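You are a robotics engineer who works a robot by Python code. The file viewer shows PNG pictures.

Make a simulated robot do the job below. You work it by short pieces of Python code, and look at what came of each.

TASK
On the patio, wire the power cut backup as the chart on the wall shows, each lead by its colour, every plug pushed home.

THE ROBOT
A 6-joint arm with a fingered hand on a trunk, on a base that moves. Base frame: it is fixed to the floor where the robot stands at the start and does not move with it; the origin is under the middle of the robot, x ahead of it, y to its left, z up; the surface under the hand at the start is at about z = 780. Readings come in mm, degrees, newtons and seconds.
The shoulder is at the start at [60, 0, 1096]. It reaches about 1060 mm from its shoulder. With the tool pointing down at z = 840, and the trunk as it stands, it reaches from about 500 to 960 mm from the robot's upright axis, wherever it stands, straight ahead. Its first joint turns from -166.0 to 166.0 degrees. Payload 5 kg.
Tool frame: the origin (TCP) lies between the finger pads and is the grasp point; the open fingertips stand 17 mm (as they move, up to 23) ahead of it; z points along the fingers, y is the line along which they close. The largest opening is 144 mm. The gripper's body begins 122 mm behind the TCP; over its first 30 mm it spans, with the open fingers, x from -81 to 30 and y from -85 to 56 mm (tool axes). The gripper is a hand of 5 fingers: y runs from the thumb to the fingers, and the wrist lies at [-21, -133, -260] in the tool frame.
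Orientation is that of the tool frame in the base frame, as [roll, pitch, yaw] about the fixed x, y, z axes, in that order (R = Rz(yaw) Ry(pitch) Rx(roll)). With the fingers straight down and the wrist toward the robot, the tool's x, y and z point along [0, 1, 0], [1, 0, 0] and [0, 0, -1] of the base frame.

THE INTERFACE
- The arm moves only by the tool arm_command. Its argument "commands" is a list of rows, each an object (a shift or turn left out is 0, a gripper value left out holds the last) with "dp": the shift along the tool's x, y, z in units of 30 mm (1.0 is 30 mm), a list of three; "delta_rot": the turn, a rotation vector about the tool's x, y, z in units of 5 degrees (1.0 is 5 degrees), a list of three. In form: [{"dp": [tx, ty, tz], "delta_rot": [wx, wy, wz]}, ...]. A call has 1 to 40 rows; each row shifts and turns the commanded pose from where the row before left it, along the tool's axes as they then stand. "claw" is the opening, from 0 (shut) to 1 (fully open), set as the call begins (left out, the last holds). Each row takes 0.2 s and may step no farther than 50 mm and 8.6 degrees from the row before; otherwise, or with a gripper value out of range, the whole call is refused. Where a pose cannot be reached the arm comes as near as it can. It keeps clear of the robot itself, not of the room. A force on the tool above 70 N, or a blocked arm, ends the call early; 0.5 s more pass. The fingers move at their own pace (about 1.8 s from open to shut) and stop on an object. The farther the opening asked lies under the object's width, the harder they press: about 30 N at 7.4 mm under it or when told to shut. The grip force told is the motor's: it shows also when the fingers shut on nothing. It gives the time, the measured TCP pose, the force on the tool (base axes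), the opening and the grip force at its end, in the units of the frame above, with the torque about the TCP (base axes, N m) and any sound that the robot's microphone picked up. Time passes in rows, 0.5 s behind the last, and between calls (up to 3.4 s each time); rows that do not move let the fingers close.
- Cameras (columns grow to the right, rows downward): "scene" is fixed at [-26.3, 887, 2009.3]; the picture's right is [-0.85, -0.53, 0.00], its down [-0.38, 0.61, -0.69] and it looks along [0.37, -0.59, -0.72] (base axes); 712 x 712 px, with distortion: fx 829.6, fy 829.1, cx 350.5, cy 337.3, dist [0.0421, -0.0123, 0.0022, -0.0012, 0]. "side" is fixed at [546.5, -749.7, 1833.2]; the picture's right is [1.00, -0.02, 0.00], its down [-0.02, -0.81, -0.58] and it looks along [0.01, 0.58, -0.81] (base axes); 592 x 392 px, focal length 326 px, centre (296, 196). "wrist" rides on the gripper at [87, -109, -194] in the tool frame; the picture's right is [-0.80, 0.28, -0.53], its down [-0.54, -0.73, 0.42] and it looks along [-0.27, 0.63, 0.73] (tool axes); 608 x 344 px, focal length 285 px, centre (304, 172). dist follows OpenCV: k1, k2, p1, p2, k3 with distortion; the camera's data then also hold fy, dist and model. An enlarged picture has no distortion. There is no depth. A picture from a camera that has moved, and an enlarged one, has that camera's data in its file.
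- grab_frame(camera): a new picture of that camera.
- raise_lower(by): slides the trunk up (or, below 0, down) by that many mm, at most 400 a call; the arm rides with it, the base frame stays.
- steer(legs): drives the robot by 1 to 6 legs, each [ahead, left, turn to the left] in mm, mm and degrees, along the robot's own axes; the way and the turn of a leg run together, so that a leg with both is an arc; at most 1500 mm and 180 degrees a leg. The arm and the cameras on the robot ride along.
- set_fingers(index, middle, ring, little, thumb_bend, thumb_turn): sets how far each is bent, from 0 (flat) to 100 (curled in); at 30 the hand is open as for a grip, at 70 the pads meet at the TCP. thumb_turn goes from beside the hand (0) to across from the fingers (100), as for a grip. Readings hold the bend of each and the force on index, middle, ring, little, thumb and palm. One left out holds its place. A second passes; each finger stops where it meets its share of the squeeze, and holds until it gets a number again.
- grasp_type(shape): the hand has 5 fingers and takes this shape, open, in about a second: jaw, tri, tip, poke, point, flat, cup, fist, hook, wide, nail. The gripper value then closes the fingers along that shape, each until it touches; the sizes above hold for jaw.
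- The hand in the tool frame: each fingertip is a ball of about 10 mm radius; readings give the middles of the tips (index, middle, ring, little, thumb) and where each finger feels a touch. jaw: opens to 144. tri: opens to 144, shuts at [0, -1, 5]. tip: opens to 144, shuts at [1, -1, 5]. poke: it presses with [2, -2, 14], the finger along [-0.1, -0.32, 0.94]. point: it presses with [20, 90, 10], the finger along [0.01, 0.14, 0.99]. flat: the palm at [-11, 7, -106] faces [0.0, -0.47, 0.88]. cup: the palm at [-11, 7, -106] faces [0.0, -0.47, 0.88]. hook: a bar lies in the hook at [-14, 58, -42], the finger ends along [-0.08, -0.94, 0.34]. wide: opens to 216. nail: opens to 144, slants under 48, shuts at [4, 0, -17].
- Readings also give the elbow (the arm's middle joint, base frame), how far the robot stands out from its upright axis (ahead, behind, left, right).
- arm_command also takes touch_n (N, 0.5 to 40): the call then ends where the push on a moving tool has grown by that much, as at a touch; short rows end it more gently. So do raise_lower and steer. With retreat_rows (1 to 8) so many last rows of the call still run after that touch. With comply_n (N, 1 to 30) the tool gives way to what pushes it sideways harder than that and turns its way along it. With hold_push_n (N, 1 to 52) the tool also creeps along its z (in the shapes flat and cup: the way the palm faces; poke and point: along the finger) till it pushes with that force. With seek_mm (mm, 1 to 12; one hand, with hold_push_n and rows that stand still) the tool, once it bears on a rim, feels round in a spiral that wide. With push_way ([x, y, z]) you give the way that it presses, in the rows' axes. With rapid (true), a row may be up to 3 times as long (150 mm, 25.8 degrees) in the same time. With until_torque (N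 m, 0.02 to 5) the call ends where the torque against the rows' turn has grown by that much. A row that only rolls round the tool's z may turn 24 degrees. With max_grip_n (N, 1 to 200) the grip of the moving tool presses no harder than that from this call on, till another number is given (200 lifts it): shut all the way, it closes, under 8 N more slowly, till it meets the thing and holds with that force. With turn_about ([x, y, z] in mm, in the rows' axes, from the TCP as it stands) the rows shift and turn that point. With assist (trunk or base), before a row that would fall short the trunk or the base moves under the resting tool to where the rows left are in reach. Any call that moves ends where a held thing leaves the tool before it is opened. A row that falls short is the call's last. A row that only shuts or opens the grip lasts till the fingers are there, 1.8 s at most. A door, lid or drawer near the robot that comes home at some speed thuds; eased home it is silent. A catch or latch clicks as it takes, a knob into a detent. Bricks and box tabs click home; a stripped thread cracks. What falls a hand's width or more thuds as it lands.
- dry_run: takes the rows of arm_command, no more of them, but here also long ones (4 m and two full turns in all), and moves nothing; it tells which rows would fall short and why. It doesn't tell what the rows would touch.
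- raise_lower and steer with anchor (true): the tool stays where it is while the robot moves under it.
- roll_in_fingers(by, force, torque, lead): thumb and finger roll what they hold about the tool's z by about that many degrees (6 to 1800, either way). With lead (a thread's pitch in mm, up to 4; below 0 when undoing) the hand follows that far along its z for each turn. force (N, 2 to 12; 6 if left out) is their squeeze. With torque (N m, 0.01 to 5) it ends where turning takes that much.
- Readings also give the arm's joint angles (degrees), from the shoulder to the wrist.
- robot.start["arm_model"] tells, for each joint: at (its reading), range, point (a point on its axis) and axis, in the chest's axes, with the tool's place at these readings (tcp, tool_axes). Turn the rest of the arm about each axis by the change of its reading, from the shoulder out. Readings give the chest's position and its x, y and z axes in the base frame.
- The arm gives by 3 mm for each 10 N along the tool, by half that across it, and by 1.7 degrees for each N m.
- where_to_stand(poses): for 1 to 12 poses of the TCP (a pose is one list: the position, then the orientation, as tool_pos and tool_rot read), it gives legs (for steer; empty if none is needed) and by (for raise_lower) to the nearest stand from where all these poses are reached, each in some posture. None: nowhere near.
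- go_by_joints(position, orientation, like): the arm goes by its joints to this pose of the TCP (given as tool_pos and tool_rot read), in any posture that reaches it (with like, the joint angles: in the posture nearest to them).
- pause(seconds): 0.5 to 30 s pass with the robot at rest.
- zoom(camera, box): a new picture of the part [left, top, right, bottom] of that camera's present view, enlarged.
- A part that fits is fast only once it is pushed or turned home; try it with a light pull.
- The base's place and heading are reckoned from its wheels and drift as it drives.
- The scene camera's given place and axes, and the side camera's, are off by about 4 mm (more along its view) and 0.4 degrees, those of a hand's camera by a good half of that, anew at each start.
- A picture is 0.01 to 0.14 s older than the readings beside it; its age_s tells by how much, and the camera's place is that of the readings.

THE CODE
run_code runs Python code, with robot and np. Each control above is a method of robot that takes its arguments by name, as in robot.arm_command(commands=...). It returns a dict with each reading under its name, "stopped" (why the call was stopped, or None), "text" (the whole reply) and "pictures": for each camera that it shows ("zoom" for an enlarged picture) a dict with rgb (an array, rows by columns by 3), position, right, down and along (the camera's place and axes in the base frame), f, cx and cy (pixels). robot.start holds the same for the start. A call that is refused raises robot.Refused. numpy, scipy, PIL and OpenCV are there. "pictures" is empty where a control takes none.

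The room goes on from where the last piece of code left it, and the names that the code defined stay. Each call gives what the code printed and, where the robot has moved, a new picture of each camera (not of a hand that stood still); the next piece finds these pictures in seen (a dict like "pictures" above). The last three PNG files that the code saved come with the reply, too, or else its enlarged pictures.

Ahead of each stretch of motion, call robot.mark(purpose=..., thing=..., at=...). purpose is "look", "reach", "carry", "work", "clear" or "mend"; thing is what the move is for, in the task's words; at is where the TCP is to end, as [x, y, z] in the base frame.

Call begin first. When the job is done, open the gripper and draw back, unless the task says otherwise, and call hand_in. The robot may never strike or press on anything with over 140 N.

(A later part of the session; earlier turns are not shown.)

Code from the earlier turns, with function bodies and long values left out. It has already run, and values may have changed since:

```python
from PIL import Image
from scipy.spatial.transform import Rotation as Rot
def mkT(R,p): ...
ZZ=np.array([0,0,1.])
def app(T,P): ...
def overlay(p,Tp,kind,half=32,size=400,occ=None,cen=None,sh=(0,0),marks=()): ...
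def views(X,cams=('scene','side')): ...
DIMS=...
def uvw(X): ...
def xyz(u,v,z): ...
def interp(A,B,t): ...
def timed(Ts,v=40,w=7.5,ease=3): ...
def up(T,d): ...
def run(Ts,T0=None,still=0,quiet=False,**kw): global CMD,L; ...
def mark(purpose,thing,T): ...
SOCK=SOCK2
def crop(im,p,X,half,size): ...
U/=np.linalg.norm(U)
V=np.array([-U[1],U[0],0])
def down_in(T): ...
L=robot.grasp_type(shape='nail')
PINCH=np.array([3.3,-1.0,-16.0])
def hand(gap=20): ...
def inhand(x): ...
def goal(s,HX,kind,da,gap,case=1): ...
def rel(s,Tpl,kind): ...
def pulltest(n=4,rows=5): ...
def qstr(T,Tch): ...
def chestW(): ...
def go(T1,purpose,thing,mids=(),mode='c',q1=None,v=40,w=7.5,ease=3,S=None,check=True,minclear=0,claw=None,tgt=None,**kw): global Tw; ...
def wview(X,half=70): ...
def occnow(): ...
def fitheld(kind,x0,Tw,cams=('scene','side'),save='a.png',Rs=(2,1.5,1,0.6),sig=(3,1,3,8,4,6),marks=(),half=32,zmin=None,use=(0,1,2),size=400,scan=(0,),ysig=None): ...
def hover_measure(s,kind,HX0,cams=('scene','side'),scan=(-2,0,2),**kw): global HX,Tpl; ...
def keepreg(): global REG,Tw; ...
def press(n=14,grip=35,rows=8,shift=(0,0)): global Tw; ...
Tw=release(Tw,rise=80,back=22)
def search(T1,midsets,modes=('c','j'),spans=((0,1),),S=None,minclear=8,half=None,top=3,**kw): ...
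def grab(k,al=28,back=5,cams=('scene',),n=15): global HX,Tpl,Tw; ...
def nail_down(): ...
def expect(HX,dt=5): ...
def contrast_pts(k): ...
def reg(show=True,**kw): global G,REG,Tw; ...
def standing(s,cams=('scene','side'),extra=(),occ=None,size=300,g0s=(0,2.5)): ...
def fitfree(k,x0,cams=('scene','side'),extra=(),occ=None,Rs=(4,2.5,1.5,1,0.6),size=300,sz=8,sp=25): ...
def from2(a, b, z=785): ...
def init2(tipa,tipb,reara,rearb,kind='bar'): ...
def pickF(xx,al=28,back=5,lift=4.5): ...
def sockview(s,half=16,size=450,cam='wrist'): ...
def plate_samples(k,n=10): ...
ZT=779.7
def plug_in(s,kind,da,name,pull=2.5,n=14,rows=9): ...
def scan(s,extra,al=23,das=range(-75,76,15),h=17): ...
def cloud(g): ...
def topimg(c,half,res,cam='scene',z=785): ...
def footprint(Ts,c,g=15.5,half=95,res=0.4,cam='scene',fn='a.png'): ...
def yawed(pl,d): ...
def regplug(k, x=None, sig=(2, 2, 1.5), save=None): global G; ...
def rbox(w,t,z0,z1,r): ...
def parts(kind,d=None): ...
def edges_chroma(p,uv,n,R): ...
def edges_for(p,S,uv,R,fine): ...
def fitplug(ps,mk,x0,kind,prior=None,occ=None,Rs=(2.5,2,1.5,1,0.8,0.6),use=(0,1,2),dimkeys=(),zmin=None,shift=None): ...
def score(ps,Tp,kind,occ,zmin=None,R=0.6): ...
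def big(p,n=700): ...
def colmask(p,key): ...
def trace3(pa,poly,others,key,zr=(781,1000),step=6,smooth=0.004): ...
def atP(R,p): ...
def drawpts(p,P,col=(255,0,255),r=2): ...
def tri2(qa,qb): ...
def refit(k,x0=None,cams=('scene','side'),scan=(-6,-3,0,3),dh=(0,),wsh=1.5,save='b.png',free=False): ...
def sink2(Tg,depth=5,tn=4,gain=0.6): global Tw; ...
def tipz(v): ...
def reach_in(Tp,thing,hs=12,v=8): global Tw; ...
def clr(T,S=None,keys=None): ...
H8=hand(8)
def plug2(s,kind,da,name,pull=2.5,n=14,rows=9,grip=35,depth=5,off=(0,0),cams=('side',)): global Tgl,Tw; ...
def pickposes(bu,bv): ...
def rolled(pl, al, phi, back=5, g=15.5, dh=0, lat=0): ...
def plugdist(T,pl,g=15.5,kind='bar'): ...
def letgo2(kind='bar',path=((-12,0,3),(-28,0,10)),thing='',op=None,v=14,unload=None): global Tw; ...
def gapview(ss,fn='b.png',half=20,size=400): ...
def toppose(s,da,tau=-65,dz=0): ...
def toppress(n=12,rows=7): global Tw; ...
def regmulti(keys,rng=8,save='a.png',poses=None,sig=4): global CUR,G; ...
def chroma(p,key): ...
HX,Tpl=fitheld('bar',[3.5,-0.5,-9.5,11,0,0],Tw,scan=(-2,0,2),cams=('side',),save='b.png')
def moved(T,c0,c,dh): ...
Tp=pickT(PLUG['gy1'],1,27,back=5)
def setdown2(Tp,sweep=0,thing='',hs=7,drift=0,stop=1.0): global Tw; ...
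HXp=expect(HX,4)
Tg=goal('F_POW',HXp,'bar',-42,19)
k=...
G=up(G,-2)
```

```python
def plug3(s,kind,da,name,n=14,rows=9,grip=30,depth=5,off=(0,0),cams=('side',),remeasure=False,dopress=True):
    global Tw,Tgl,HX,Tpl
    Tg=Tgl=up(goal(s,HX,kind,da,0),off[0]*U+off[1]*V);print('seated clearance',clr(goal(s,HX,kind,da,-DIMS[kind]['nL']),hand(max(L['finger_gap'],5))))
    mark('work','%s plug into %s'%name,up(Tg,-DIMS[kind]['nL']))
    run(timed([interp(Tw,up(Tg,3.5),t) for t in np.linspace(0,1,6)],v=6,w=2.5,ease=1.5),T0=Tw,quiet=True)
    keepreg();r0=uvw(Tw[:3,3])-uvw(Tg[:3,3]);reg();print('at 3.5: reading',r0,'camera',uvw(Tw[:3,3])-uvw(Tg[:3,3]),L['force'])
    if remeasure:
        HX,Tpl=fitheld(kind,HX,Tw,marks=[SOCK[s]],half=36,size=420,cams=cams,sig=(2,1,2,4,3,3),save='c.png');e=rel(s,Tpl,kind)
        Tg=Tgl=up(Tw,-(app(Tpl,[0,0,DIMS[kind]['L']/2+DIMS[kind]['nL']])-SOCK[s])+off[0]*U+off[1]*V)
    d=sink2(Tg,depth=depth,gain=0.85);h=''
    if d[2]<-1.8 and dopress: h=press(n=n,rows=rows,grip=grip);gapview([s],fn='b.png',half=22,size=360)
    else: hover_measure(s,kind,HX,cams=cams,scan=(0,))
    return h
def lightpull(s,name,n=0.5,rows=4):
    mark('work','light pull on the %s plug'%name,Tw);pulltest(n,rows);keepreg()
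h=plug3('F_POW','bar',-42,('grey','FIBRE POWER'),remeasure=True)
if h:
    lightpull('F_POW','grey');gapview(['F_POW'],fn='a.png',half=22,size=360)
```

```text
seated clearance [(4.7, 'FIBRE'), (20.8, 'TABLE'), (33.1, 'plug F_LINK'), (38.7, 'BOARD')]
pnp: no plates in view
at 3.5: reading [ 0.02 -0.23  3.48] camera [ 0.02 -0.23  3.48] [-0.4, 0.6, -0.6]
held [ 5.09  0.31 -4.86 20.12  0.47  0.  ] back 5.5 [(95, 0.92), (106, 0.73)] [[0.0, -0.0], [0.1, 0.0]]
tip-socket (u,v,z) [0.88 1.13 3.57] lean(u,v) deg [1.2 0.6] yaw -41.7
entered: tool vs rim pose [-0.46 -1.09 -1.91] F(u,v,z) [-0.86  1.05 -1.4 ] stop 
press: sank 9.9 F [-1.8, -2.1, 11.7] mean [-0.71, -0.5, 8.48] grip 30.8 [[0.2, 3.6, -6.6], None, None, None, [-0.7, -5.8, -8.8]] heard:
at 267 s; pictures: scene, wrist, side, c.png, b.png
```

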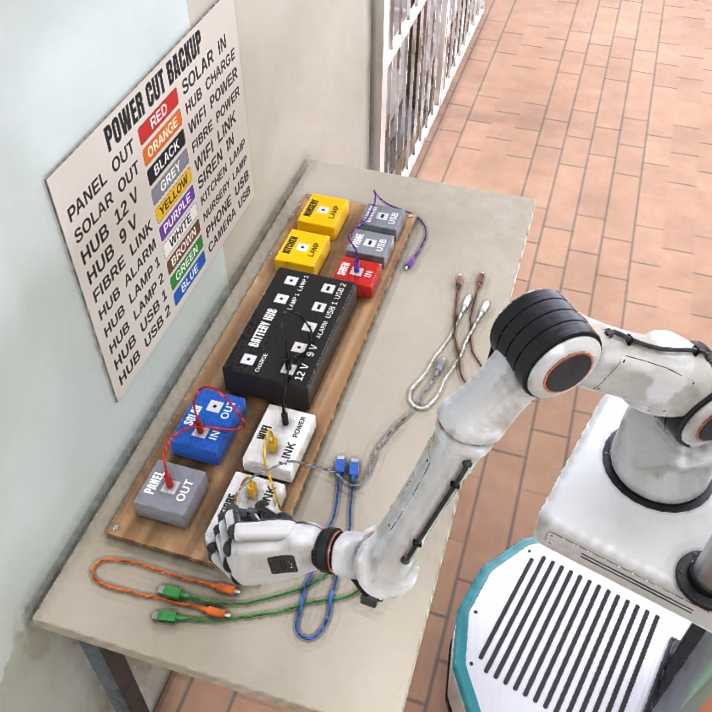

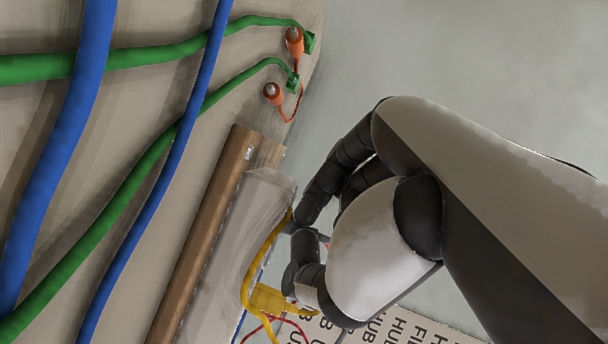

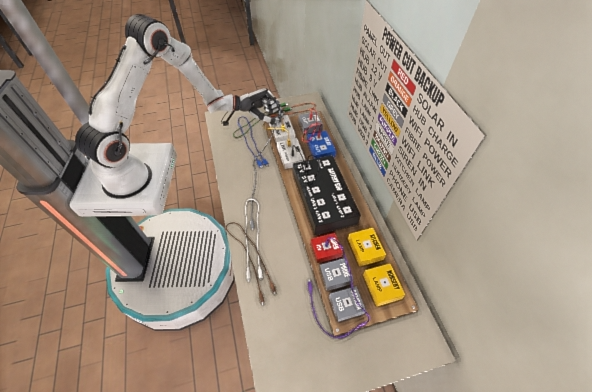

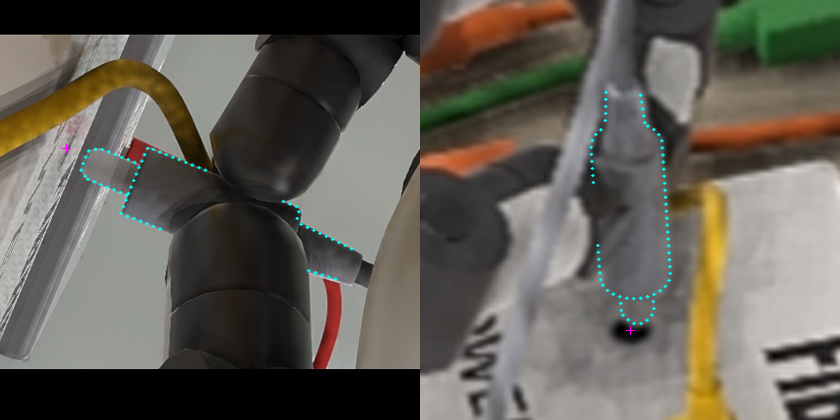

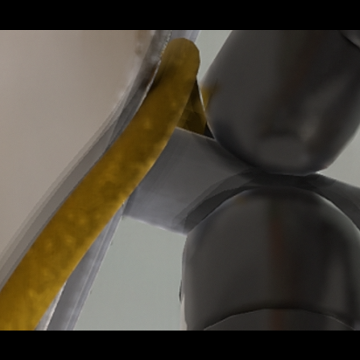

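```python
print(L['text'][-900:])
a_=standing('F_POW',cams=('side',),occ=occnow(),size=420)
HX2,Tpl=fitheld('bar',HX,Tw,marks=[SOCK['F_POW']],half=36,size=420,cams=('side',),scan=(-4,-2,0),zmin=SOCK['F_POW'][2]+3,use=(0,2),save='b.png');rel('F_POW',Tpl,'bar')
p=views(SOCK['F_POW']+12*ZZ,('side',))[0]
Image.fromarray(np.hstack([a_,crop(p['rgb'],p,SOCK['F_POW']+12*ZZ,28,420)])).save('a.png')
```

```text
t: 266.7
tool_pos: [505.3, 377.8, 842.5]
tool_rot: [-177.3, 71.2, 155.7]
force: [-1.8, -2.1, 11.7]
mean force: [-0.71, -0.5, 8.48]
ft_torque: [0.06, 0.09, 0.01]
finger_gap: 0.0
grasp_force: 30.8
shape: nail
bend: [74.0, 100.0, 100.0, 100.0, 55.0, 100.0]
finger forces: [30.9, 0.0, 0.0, 0.0, 30.4, 0.1]
fingertips: [[5.0, 11.2, -14.1], [-11.6, -3.0, -82.8], [-36.3, -6.3, -93.1], [-53.3, -8.1, -100.8], [-0.7, -13.4, -17.4]]
touch: [[0.2, 3.6, -6.6], -, -, -, [-0.7, -5.8, -8.8]]
joint angles: [-54.8, 46.1, 0.0, 111.9, -148.7, 69.8, 64.3]
elbow: [124.2, 209.8, 1314.2]
joints allow a turn about the tool's z of: [190.0, -50.0]
trunk travel left (down, up): [-505.0, 85.0]
robot x, y, heading: [-97.6, -19.9, 0.4]
stands out: [618.0, 319.0, 502.0, 319.0]
chest position: [-98.5, -20.4, 1098.1]
chest axes: [[1.0, 0.0035, 0.0], [-0.0035, 1.0, -0.0006], [0.0, 0.0006, 1.0]]
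F_POW gap 3.8 lean [-0.  2.] [(78, 0.91)]
held [-0.13  0.42 -7.63 19.57 -3.55  0.  ] back -0.5 [(56, 0.91), (83, 0.82)] [[-0.0, 0.0], [-0.0, -0.2]]
tip-socket (u,v,z) [ 0.99  0.03 -5.95] lean(u,v) deg [ 3.6 -2.4] yaw -41.8
at 267 s; pictures: b.png, a.png
```

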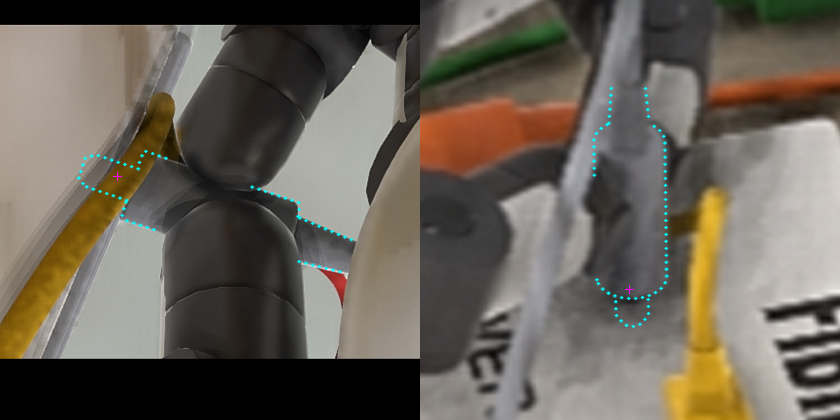

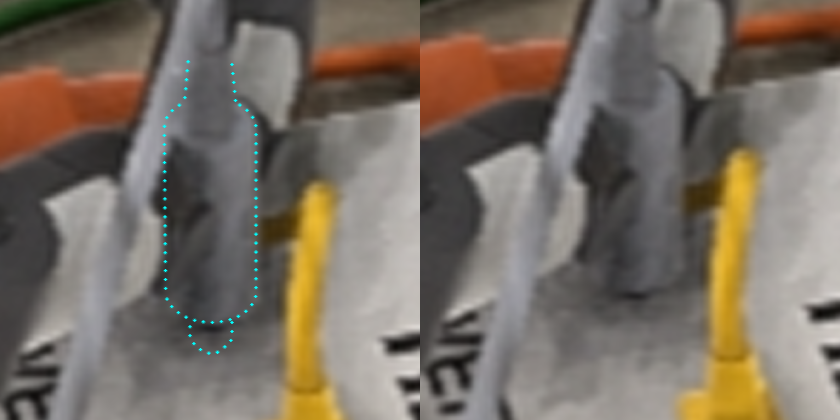

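```python
HX=np.array([8.5,-0.3,-14.2,23,-2,0.]);Tg=goal('F_POW',HX,'bar',-42,-9+3.4);print(uvw(Tg[:3,3])-uvw(Tw[:3,3]),clr(Tg,hand(15)))
mark('mend','grey plug in FIBRE POWER, take it anew and press home',Tg)
T1=up(Tw,2.0);Tt=[T1,T1]+timed([T1,up(interp(T1,Tg,0.3),2.5),Tg],v=5,w=3,ease=1.5)
run(Tt,T0=Tw,claw=15/144);keepreg();print(uvw(Tw[:3,3])-uvw(Tg[:3,3]),L.get('touch'))
HX2,Tpl=fitheld('bar',HX,Tw,marks=[SOCK['F_POW']],half=36,size=420,cams=('side',),scan=(-2,0,2),zmin=SOCK['F_POW'][2]+3,use=(0,2),sig=(3,3,3,4,4,3),save='b.png');rel('F_POW',Tpl,'bar')
```

```text
[6.14 6.31 5.29] [(10.3, 'FIBRE'), (22.8, 'plug F_LINK'), (28.7, 'relief F_LINK'), (32.3, 'TABLE')]
t268.3 pinch[498.  378.4 846.8] psi/tau[ 62.7 -67. ] F[0.7, -0.9, -0.1] Tq[0.0, 0.05, -0.02] gap15.7 grip0.0 ff[0.0, 0.0, 0.0, 0.1, 0.0] tips[[4.2, 18.0, -15.9], [2.5, -18.8, -18.4]] q[ -53   44  113 -150   66   70] err[-4.4  6.7 -1.2] [-0.3  0.2  0.1]  {"joints allow a turn about the tool's z of": [190.0, -40.0]}
[-1.13 -2.07 -3.98] None
held [  5.41   0.08 -16.93  28.03  -2.34  -0.  ] back 1.4 [(96, 0.92), (76, 0.62)] [[0.0, -0.0], [0.0, 0.0]]
tip-socket (u,v,z) [-0.71 -1.57 -5.54] lean(u,v) deg [3.8 3.2] yaw -42.3
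at 268 s; pictures: scene, wrist, side, b.png
```

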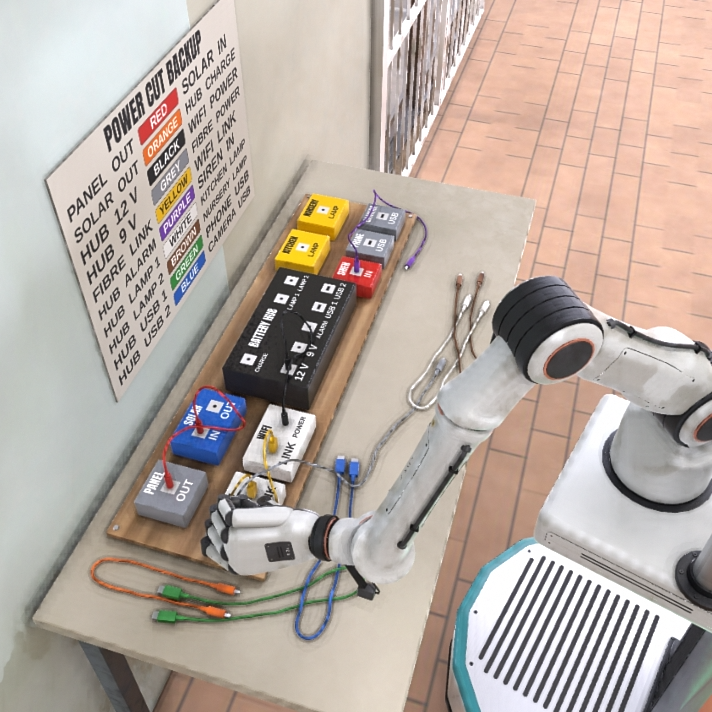

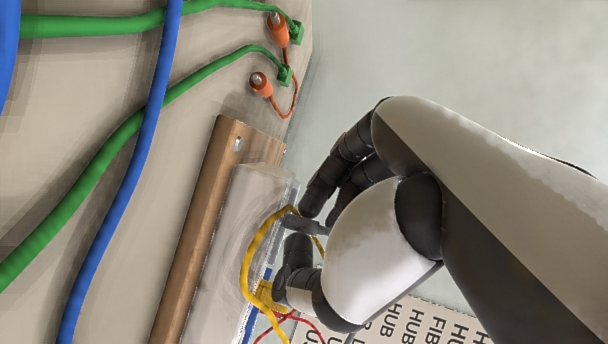

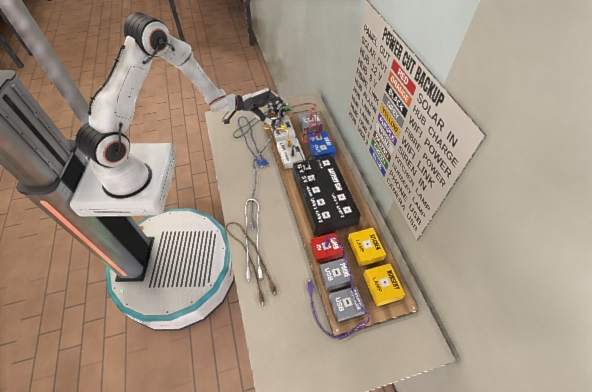

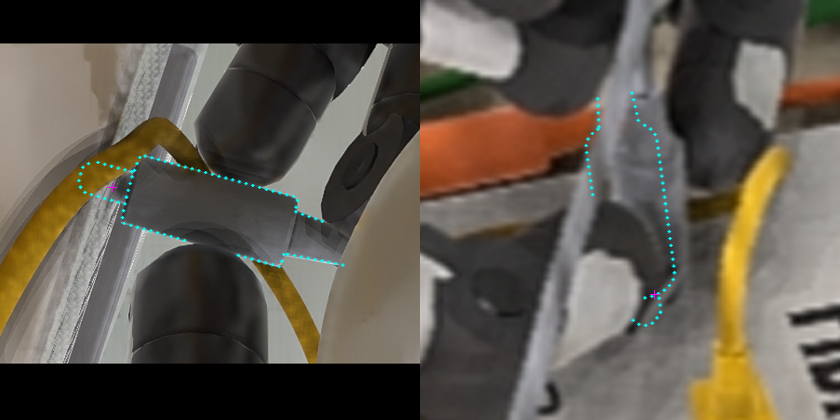

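```python
T1=up(Tw,3.5);run([T1],T0=Tw,quiet=True);run([T1]*2,T0=T1,claw=0,max_grip_n=30,quiet=True);keepreg();print(L['force'],L.get('touch'),L['finger forces'])
mark('work','grey plug into FIBRE POWER',up(Tw,-3.4))
h=press(n=17,rows=8,grip=35)
a_=standing('F_POW',cams=('side',),occ=occnow(),size=360);Image.fromarray(a_).save('a.png');gapview(['F_POW'],half=22,size=360)
```

```text
[1.9, -0.5, 0.5] [[4.5, 4.8, -17.7], None, None, None, [4.4, -5.9, -19.9]] [19.8, 0.0, 0.0, 0.0, 25.1, 0.0]
press: sank 4.3 F [3.8, -1.8, 17.0] mean [3.21, -0.77, 14.09] grip 29.7 [[3.4, 6.4, -18.7], None, None, None, [1.4, -6.4, -20.3]] heard:  
F_POW gap 3.5 lean [-1.5  1.1] [(71, 0.8)]
at 272 s; pictures: scene, wrist, side, a.png, b.png
```

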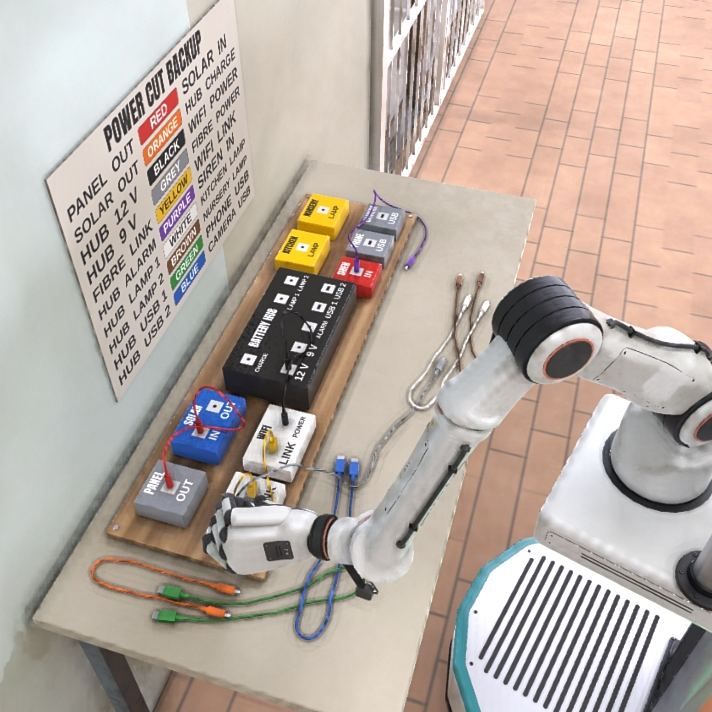

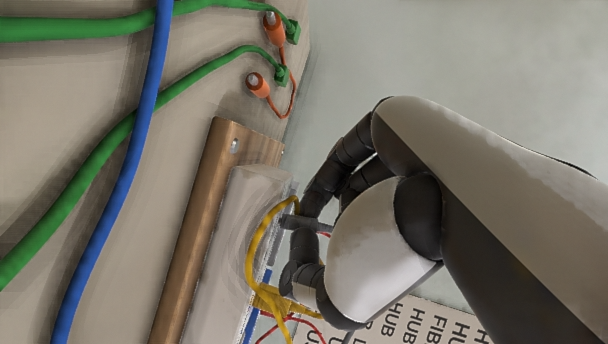

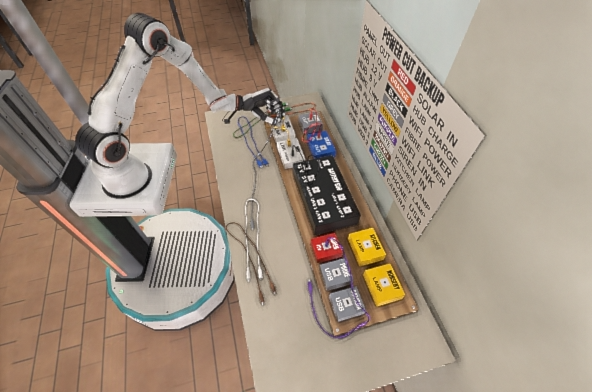

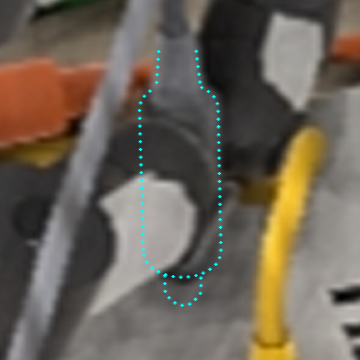

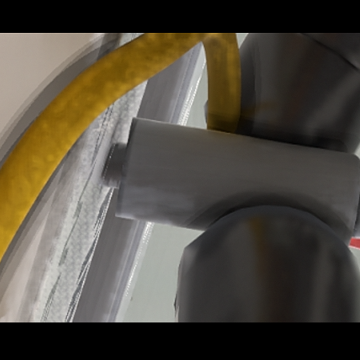

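```python
T1=up(Tw,np.array([1.6,-1.7,1.5]))
run([T1]*7,T0=Tw,hold_push_n=15,push_way=down_in(Tw),quiet=True);z0=Tw[2,3];keepreg()
print('sank %.1f'%(z0-Tw[2,3]),L['force'],L.get('mean force'),L.get('heard',''),L.get('touch'))
a_=standing('F_POW',cams=('side',),occ=occnow(),size=360);Image.fromarray(a_).save('a.png');gapview(['F_POW'],half=22,size=360)
```

```text
sank -1.3 [1.3, 1.0, 14.5] [1.79, 1.57, 14.2]  [[5.4, 6.1, -18.1], None, None, None, [3.2, -4.5, -21.0]]
F_POW gap 4.1 lean [-0.3  2.2] [(69, 0.71)]
at 274 s; pictures: scene, wrist, side, a.png, b.png
```

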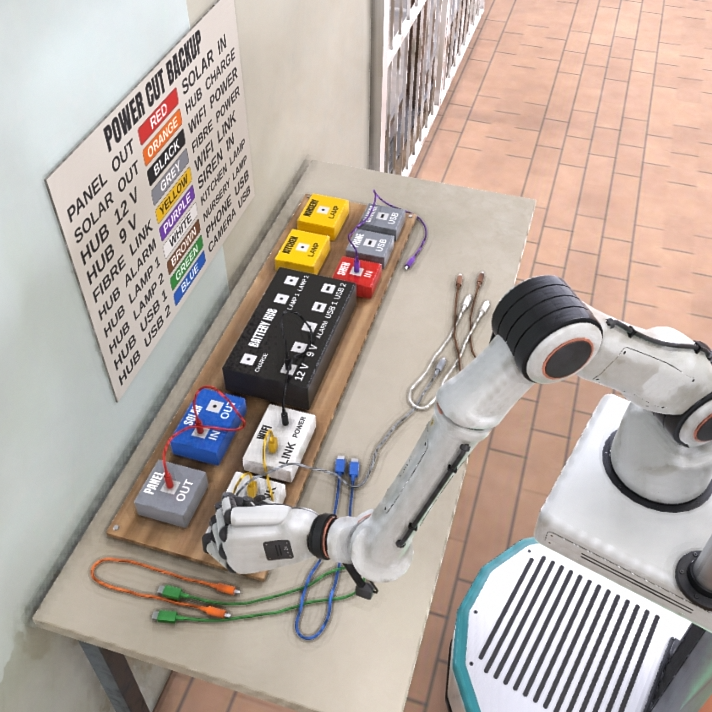

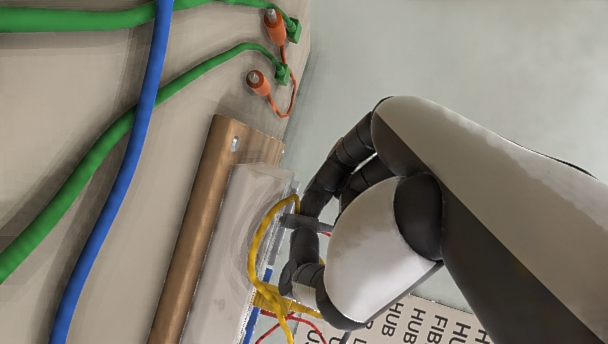

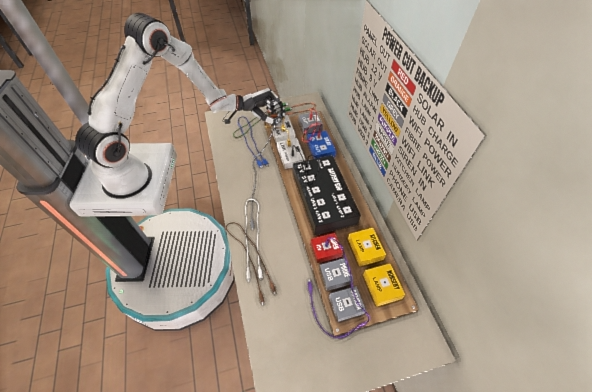

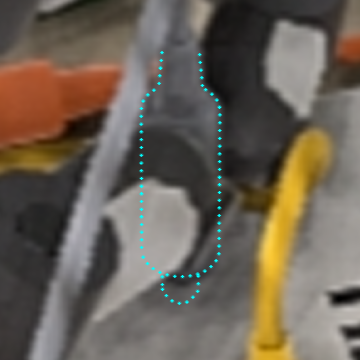

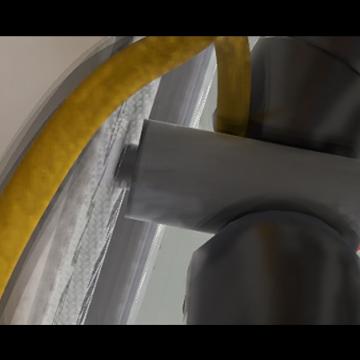

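```python
s='F_POW';R0=np.array([U,np.cross(-ZZ,U),-ZZ]).T
def leanfit(s,kind='bar',g=3,cams=('side',),wsh=3):
    mk=lambda v:mkT(Rot.from_rotvec(np.radians(-v[4]*U+v[3]*V)).as_matrix()@R0,SOCK[s]-3*ZZ)@mkT(np.eye(3),[0,0,-3-DIMS[kind]['L']/2-v[2]])+np.r_[np.c_[np.zeros((3,3)),[v[0],v[1],0]],np.zeros((1,4))]
    occ=occnow();ps=[wview(SOCK[s]+14*ZZ,50)]+views(SOCK[s]+14*ZZ,cams);best=None
    for lu in(-5,0,5):
        for lv in(-4,4):
            xx,Tp,q,sh=fitplug(ps,mk,[0,0,g,lu,lv],kind,prior=lambda v:[v[0]/0.3,v[1]/0.3,(v[2]-g)/2,v[3]/10,v[4]/10],occ=occ,Rs=(3,2,1.2,0.6),shift=[wsh]+[0.1]*len(cams),zmin=SOCK[s][2]+1,use=(0,2))
            sc=sum(a*(b-0.3) for a,b in q)
            if best is None or sc>best[0]: best=(sc,xx,Tp,q,sh)
    _,xx,Tp,q,sh=best;print('gap, top leans toward (u,v) deg',xx[2:],q,sh.round(1).tolist())
    Image.fromarray(np.hstack([overlay(p,Tp,kind,size=420,occ=occ,sh=s_,half=26) for p,s_ in zip(ps,sh)])).save('a.png');return xx,Tp
xx,Tp_=leanfit(s)
F=np.array(L['force']);M=np.array(L['ft_torque']);r=(SOCK[s]-3*ZZ-Tw[:3,3])/1000
print('F',uvw(F),'M at pin (u,v,z)',uvw(M-np.cross(r,F)).round(3),r*1000)
```

```text
gap, top leans toward (u,v) deg [ 3.13 -7.86 -4.59] [(82, 0.91), (49, 0.55)] [[-0.3, 0.7], [-0.0, 0.0]]
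F [-0.64  1.51 14.5 ] M at pin (u,v,z) [0.03 0.06 0.05] [-16.45   7.71 -18.44]
at 274 s; pictures: a.png
```

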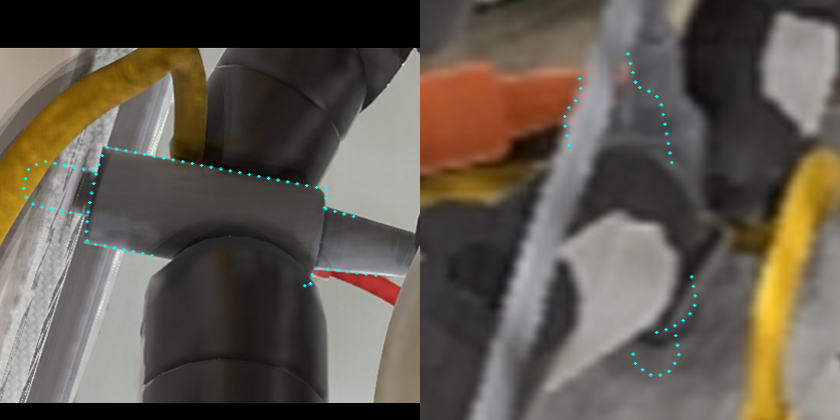

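```python
piv=SOCK[s]-3*ZZ;Rr=Rot.from_rotvec(np.radians(2.0)*V).as_matrix();T1=up(mkT(Rr,piv-Rr@piv)@Tw,2.4*U+0.3*V+2.5*ZZ)
run([interp(Tw,T1,0.3),interp(Tw,T1,0.7),T1],T0=Tw,claw=0,max_grip_n=9);keepreg()
xx,Tp_=leanfit(s,cams=())
p=views(SOCK[s]+12*ZZ,('side',))[0];Image.fromarray(overlay(p,goal(s,np.array([0,0,0,90,0,0.]),'bar',0,-6)@inhand(np.array([0,0,0,90,0,0.])),'bar',size=360,half=28)).save('b.png')
```

```text
t275.3 pinch[499.9 374.8 844.8] psi/tau[ 62.5 -65.6] F[0.3, 2.8, 6.5] Tq[0.13, 0.1, -0.05] gap5.6 grip9.8 ff[9.7, 0.0, 0.0, 0.0, 9.9] tips[[3.6, 13.2, -14.7], [2.7, -14.8, -18.6]] q[ -52   44  114 -151   66   73] err[-5.3  6.4 -1.8] [-0.4 -0.1  0.3]  {'touch': [[4.5, 6.0, -17.1], None, None, None, [3.1, -4.6, -19.4]], "joints allow a turn about the tool's z of": [190.0, -40.0], 'heard': 'snap'}
gap, top leans toward (u,v) deg [ 2.32 -1.39 -4.97] [(92, 0.95)] [[-1.1, 0.0]]
at 275 s; pictures: scene, wrist, side, a.png, b.png
```

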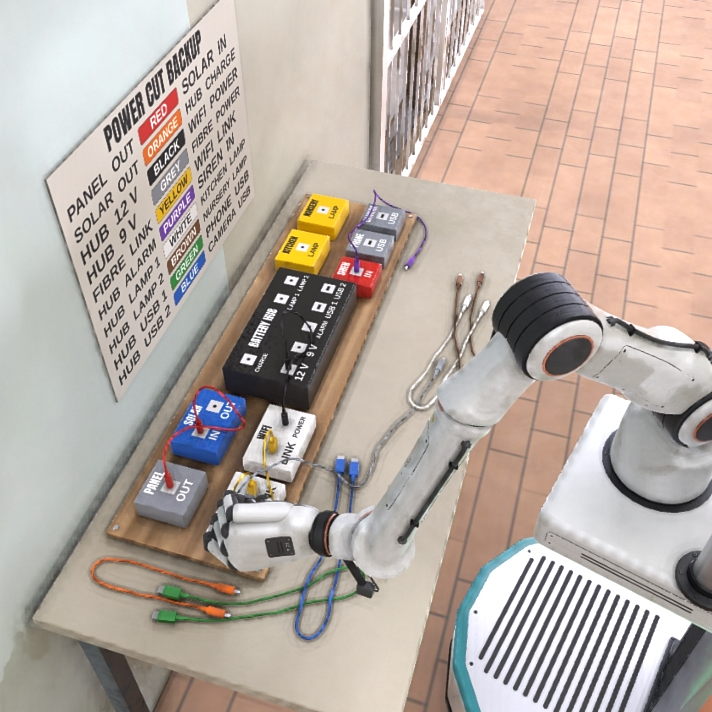

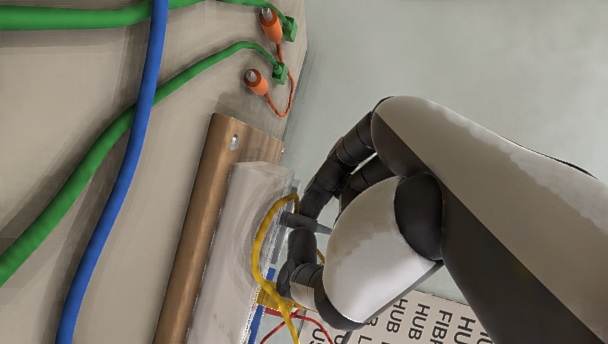

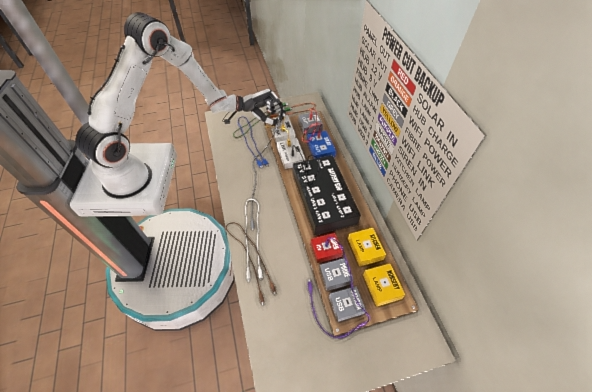

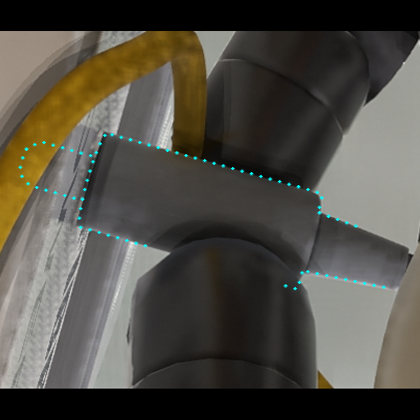

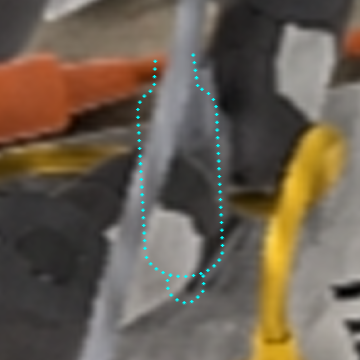

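```python
h=press(n=12,rows=4,grip=20,shift=(-0.5,0));p=wview(SOCK[s]+8*ZZ,40);i1=crop(p['rgb'],p,SOCK[s]+8*ZZ,18,400)
lightpull(s,'grey',0.5,4);p=wview(SOCK[s]+8*ZZ,40);i2=crop(p['rgb'],p,SOCK[s]+8*ZZ,18,400)
Image.fromarray(np.hstack([i1,i2])).save('a.png')
```

```text
press: sank 1.9 F [1.5, -0.1, 12.5] mean [0.32, 1.68, 11.45] grip 20.4 [[6.0, 5.8, -18.1], None, None, None, [2.9, -5.0, -21.3]] heard:  
Traceback (most recent call last):
  File "code160", line 2, in <module>
    lightpull(s,'grey',0.5,4);p=wview(SOCK[s]+8*ZZ,40);i2=crop(p['rgb'],p,SOCK[s]+8*ZZ,18,400)
    ~~~~~~~~~^^^^^^^^^^^^^^^^
  File "code153", line 15, in lightpull
    mark('work','light pull on the %s plug'%name,Tw);pulltest(n,rows);keepreg()
                                                     ~~~~~~~~^^^^^^^^
  File "code43", line 4, in pulltest
    run([T]*rows,T0=T,hold_push_n=n,push_way=[-a for a in down_in(T)],quiet=True)
    ~~~^^^^^^^^^^^^^^^^^^^^^^^^^^^^^^^^^^^^^^^^^^^^^^^^^^^^^^^^^^^^^^^^^^^^^^^^^^
  File "code19", line 21, in run
    ch=Ts[i:i+40];L=robot.arm_command(commands=rows_of(T0,ch),**kw);CMD=ch[-1];T0=poseT(L);LOG.append({k:v for k,v in L.items() if k!='pictures'})
                    ~~~~~~~~~~~~~~~~~^^^^^^^^^^^^^^^^^^^^^^^^^^^^^^
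Refused: 0.5 is not a number from 1 to 52
at 276 s; pictures: scene, wrist, side, 1356_zoom.png
```

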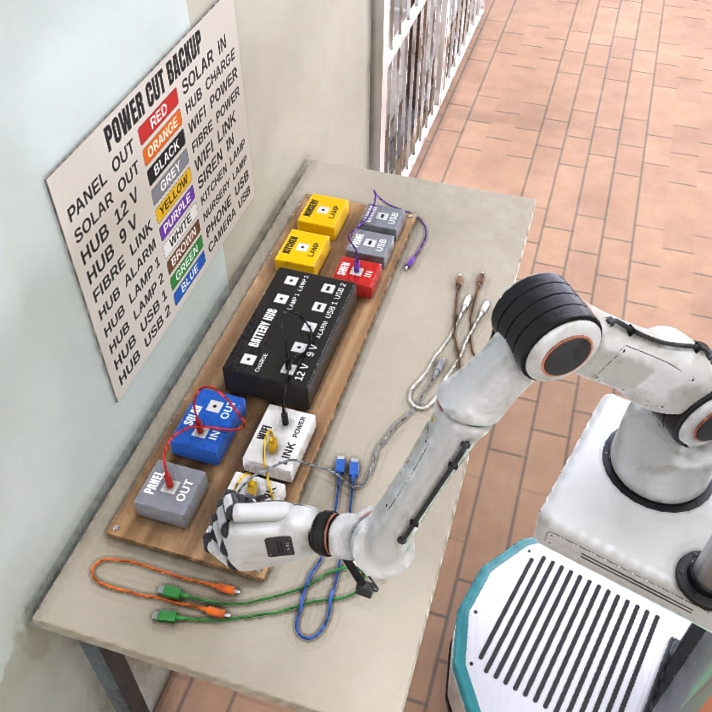

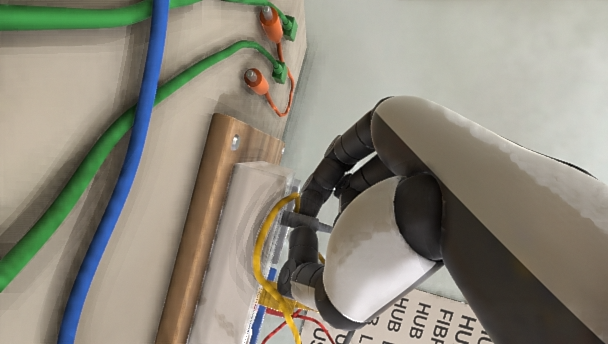

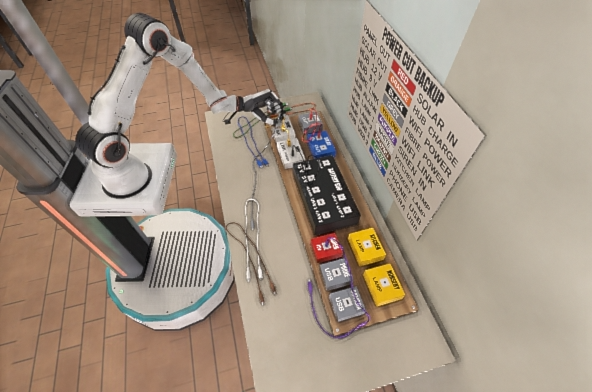

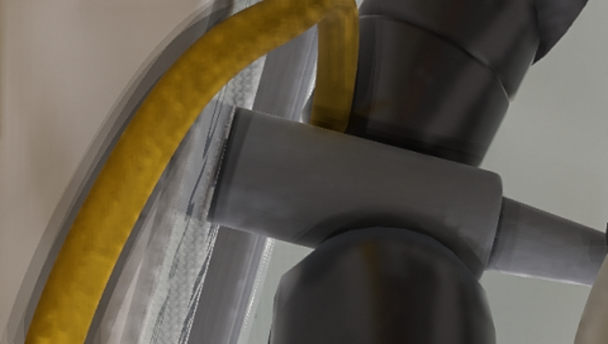

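```python
def lightpull(s,name,target=2.0,kk=4.0):
    mark('work','light pull on the %s plug'%name,Tw);F0=L['force'][2];dz=(F0+target)/kk
    run([up(Tw,dz*0.6)]+[up(Tw,dz)]*3,T0=Tw,quiet=True);keepreg();print('pull: from %.1f by %.1f mm ->'%(F0,dz),L['force'],L.get('mean force'),L.get('heard',''))
lightpull(s,'grey');p=wview(SOCK[s]+8*ZZ,40);i2=crop(p['rgb'],p,SOCK[s]+8*ZZ,18,400)
Image.fromarray(np.hstack([i1,i2])).save('a.png')
```

```text
pull: from 12.5 by 3.6 mm -> [1.3, 1.0, 3.8] [1.52, 1.89, 4.31]
at 277 s; pictures: scene, wrist, side, a.png
```

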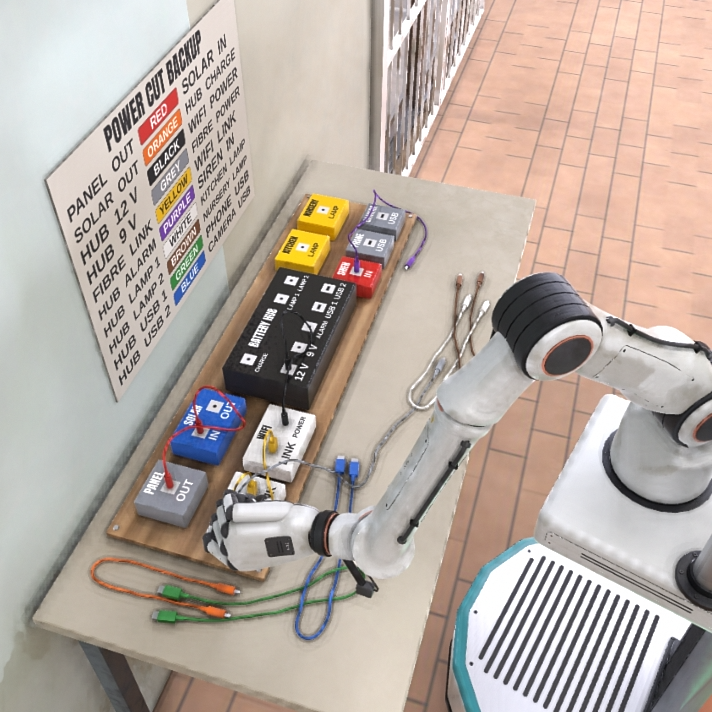

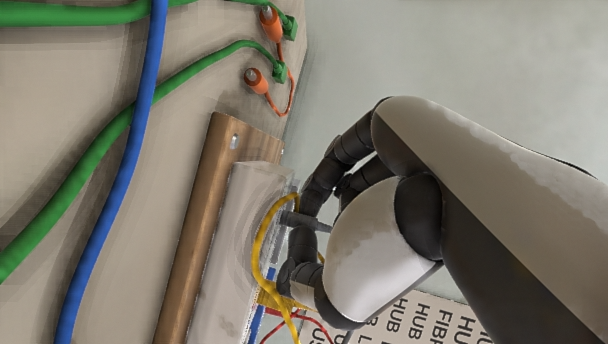

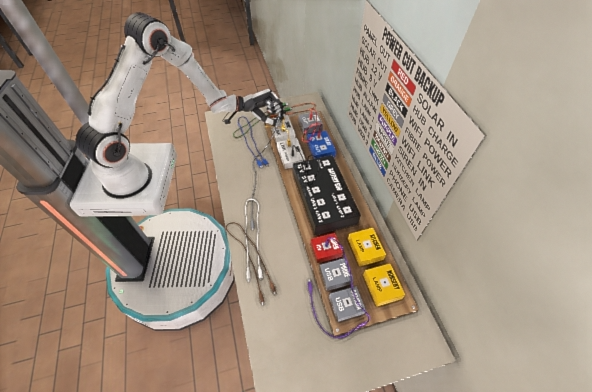

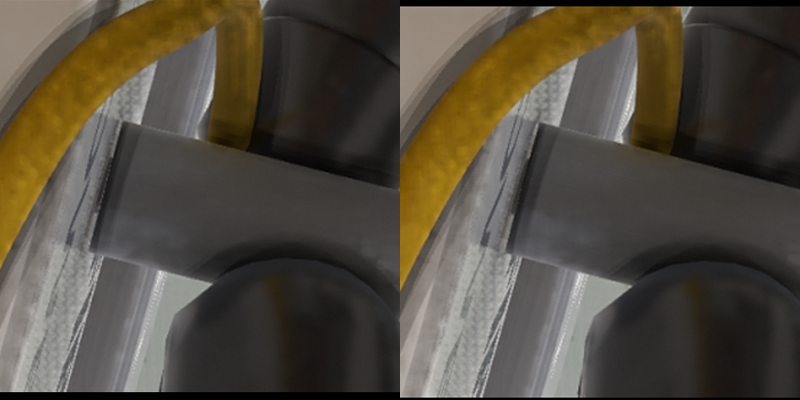

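```python
def lightpull(s,name,target=2.0,kk=2.35):
    mark('work','light pull on the %s plug'%name,Tw);F0=(L['force'][2]+(L.get('mean force') or L['force'])[2]*0)*1.0;dz=(F0+target)/kk
    run([up(Tw,dz*0.6)]+[up(Tw,dz)]*2,T0=Tw,quiet=True);keepreg();print('pull: from %.1f by %.1f mm ->'%(F0,dz),L['force'],L.get('mean force'),L.get('heard',''))
lightpull(s,'grey',2.5);p=wview(SOCK[s]+8*ZZ,40);i2=crop(p['rgb'],p,SOCK[s]+8*ZZ,18,400)
Image.fromarray(np.hstack([i1,i2])).save('a.png')
```

```text
pull: from 3.8 by 2.7 mm -> [2.0, 2.2, 0.1] None
at 278 s; pictures: scene, wrist, side, a.png
```

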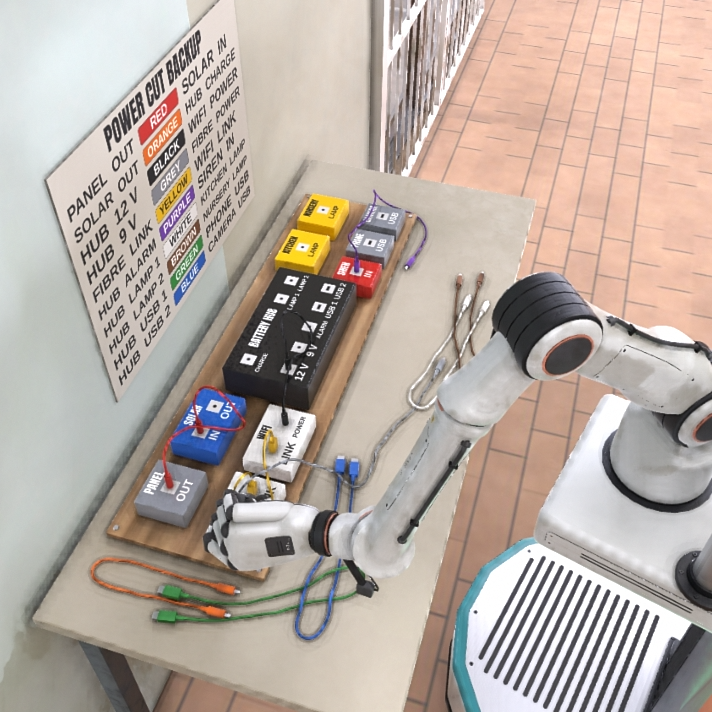

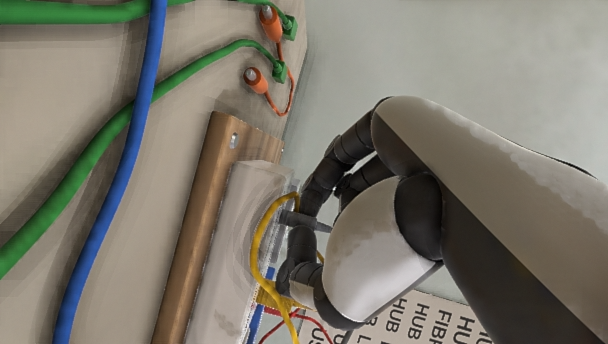

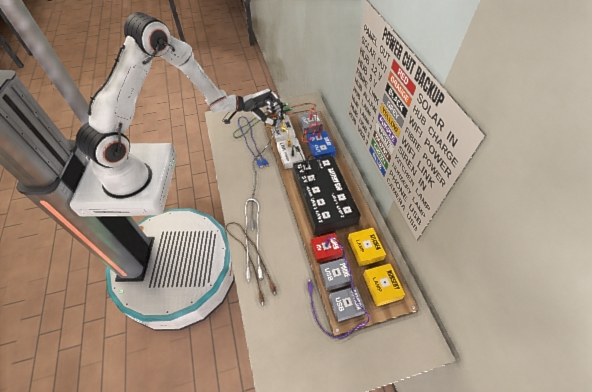

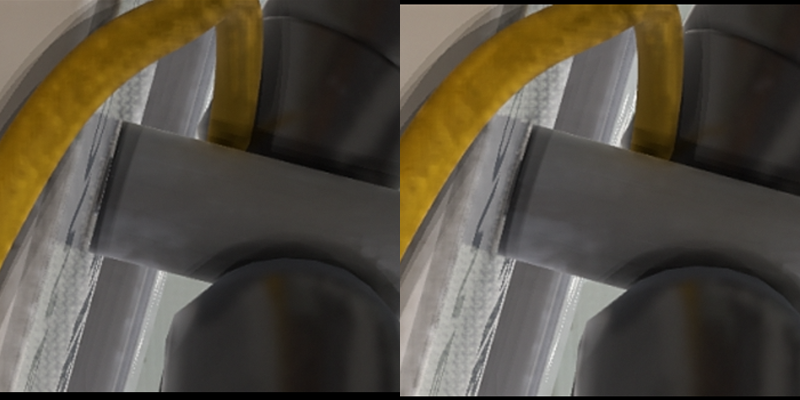

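```python
pulltest(2.0,4);keepreg();p=wview(SOCK[s]+8*ZZ,40);i2=crop(p['rgb'],p,SOCK[s]+8*ZZ,18,400)
Image.fromarray(np.hstack([i1,i2])).save('a.png')
```

```text
pull: F [1.1, 2.4, -0.2] mean [1.29, 2.77, 0.15] rose 0.6
at 279 s; pictures: scene, wrist, side, a.png
```

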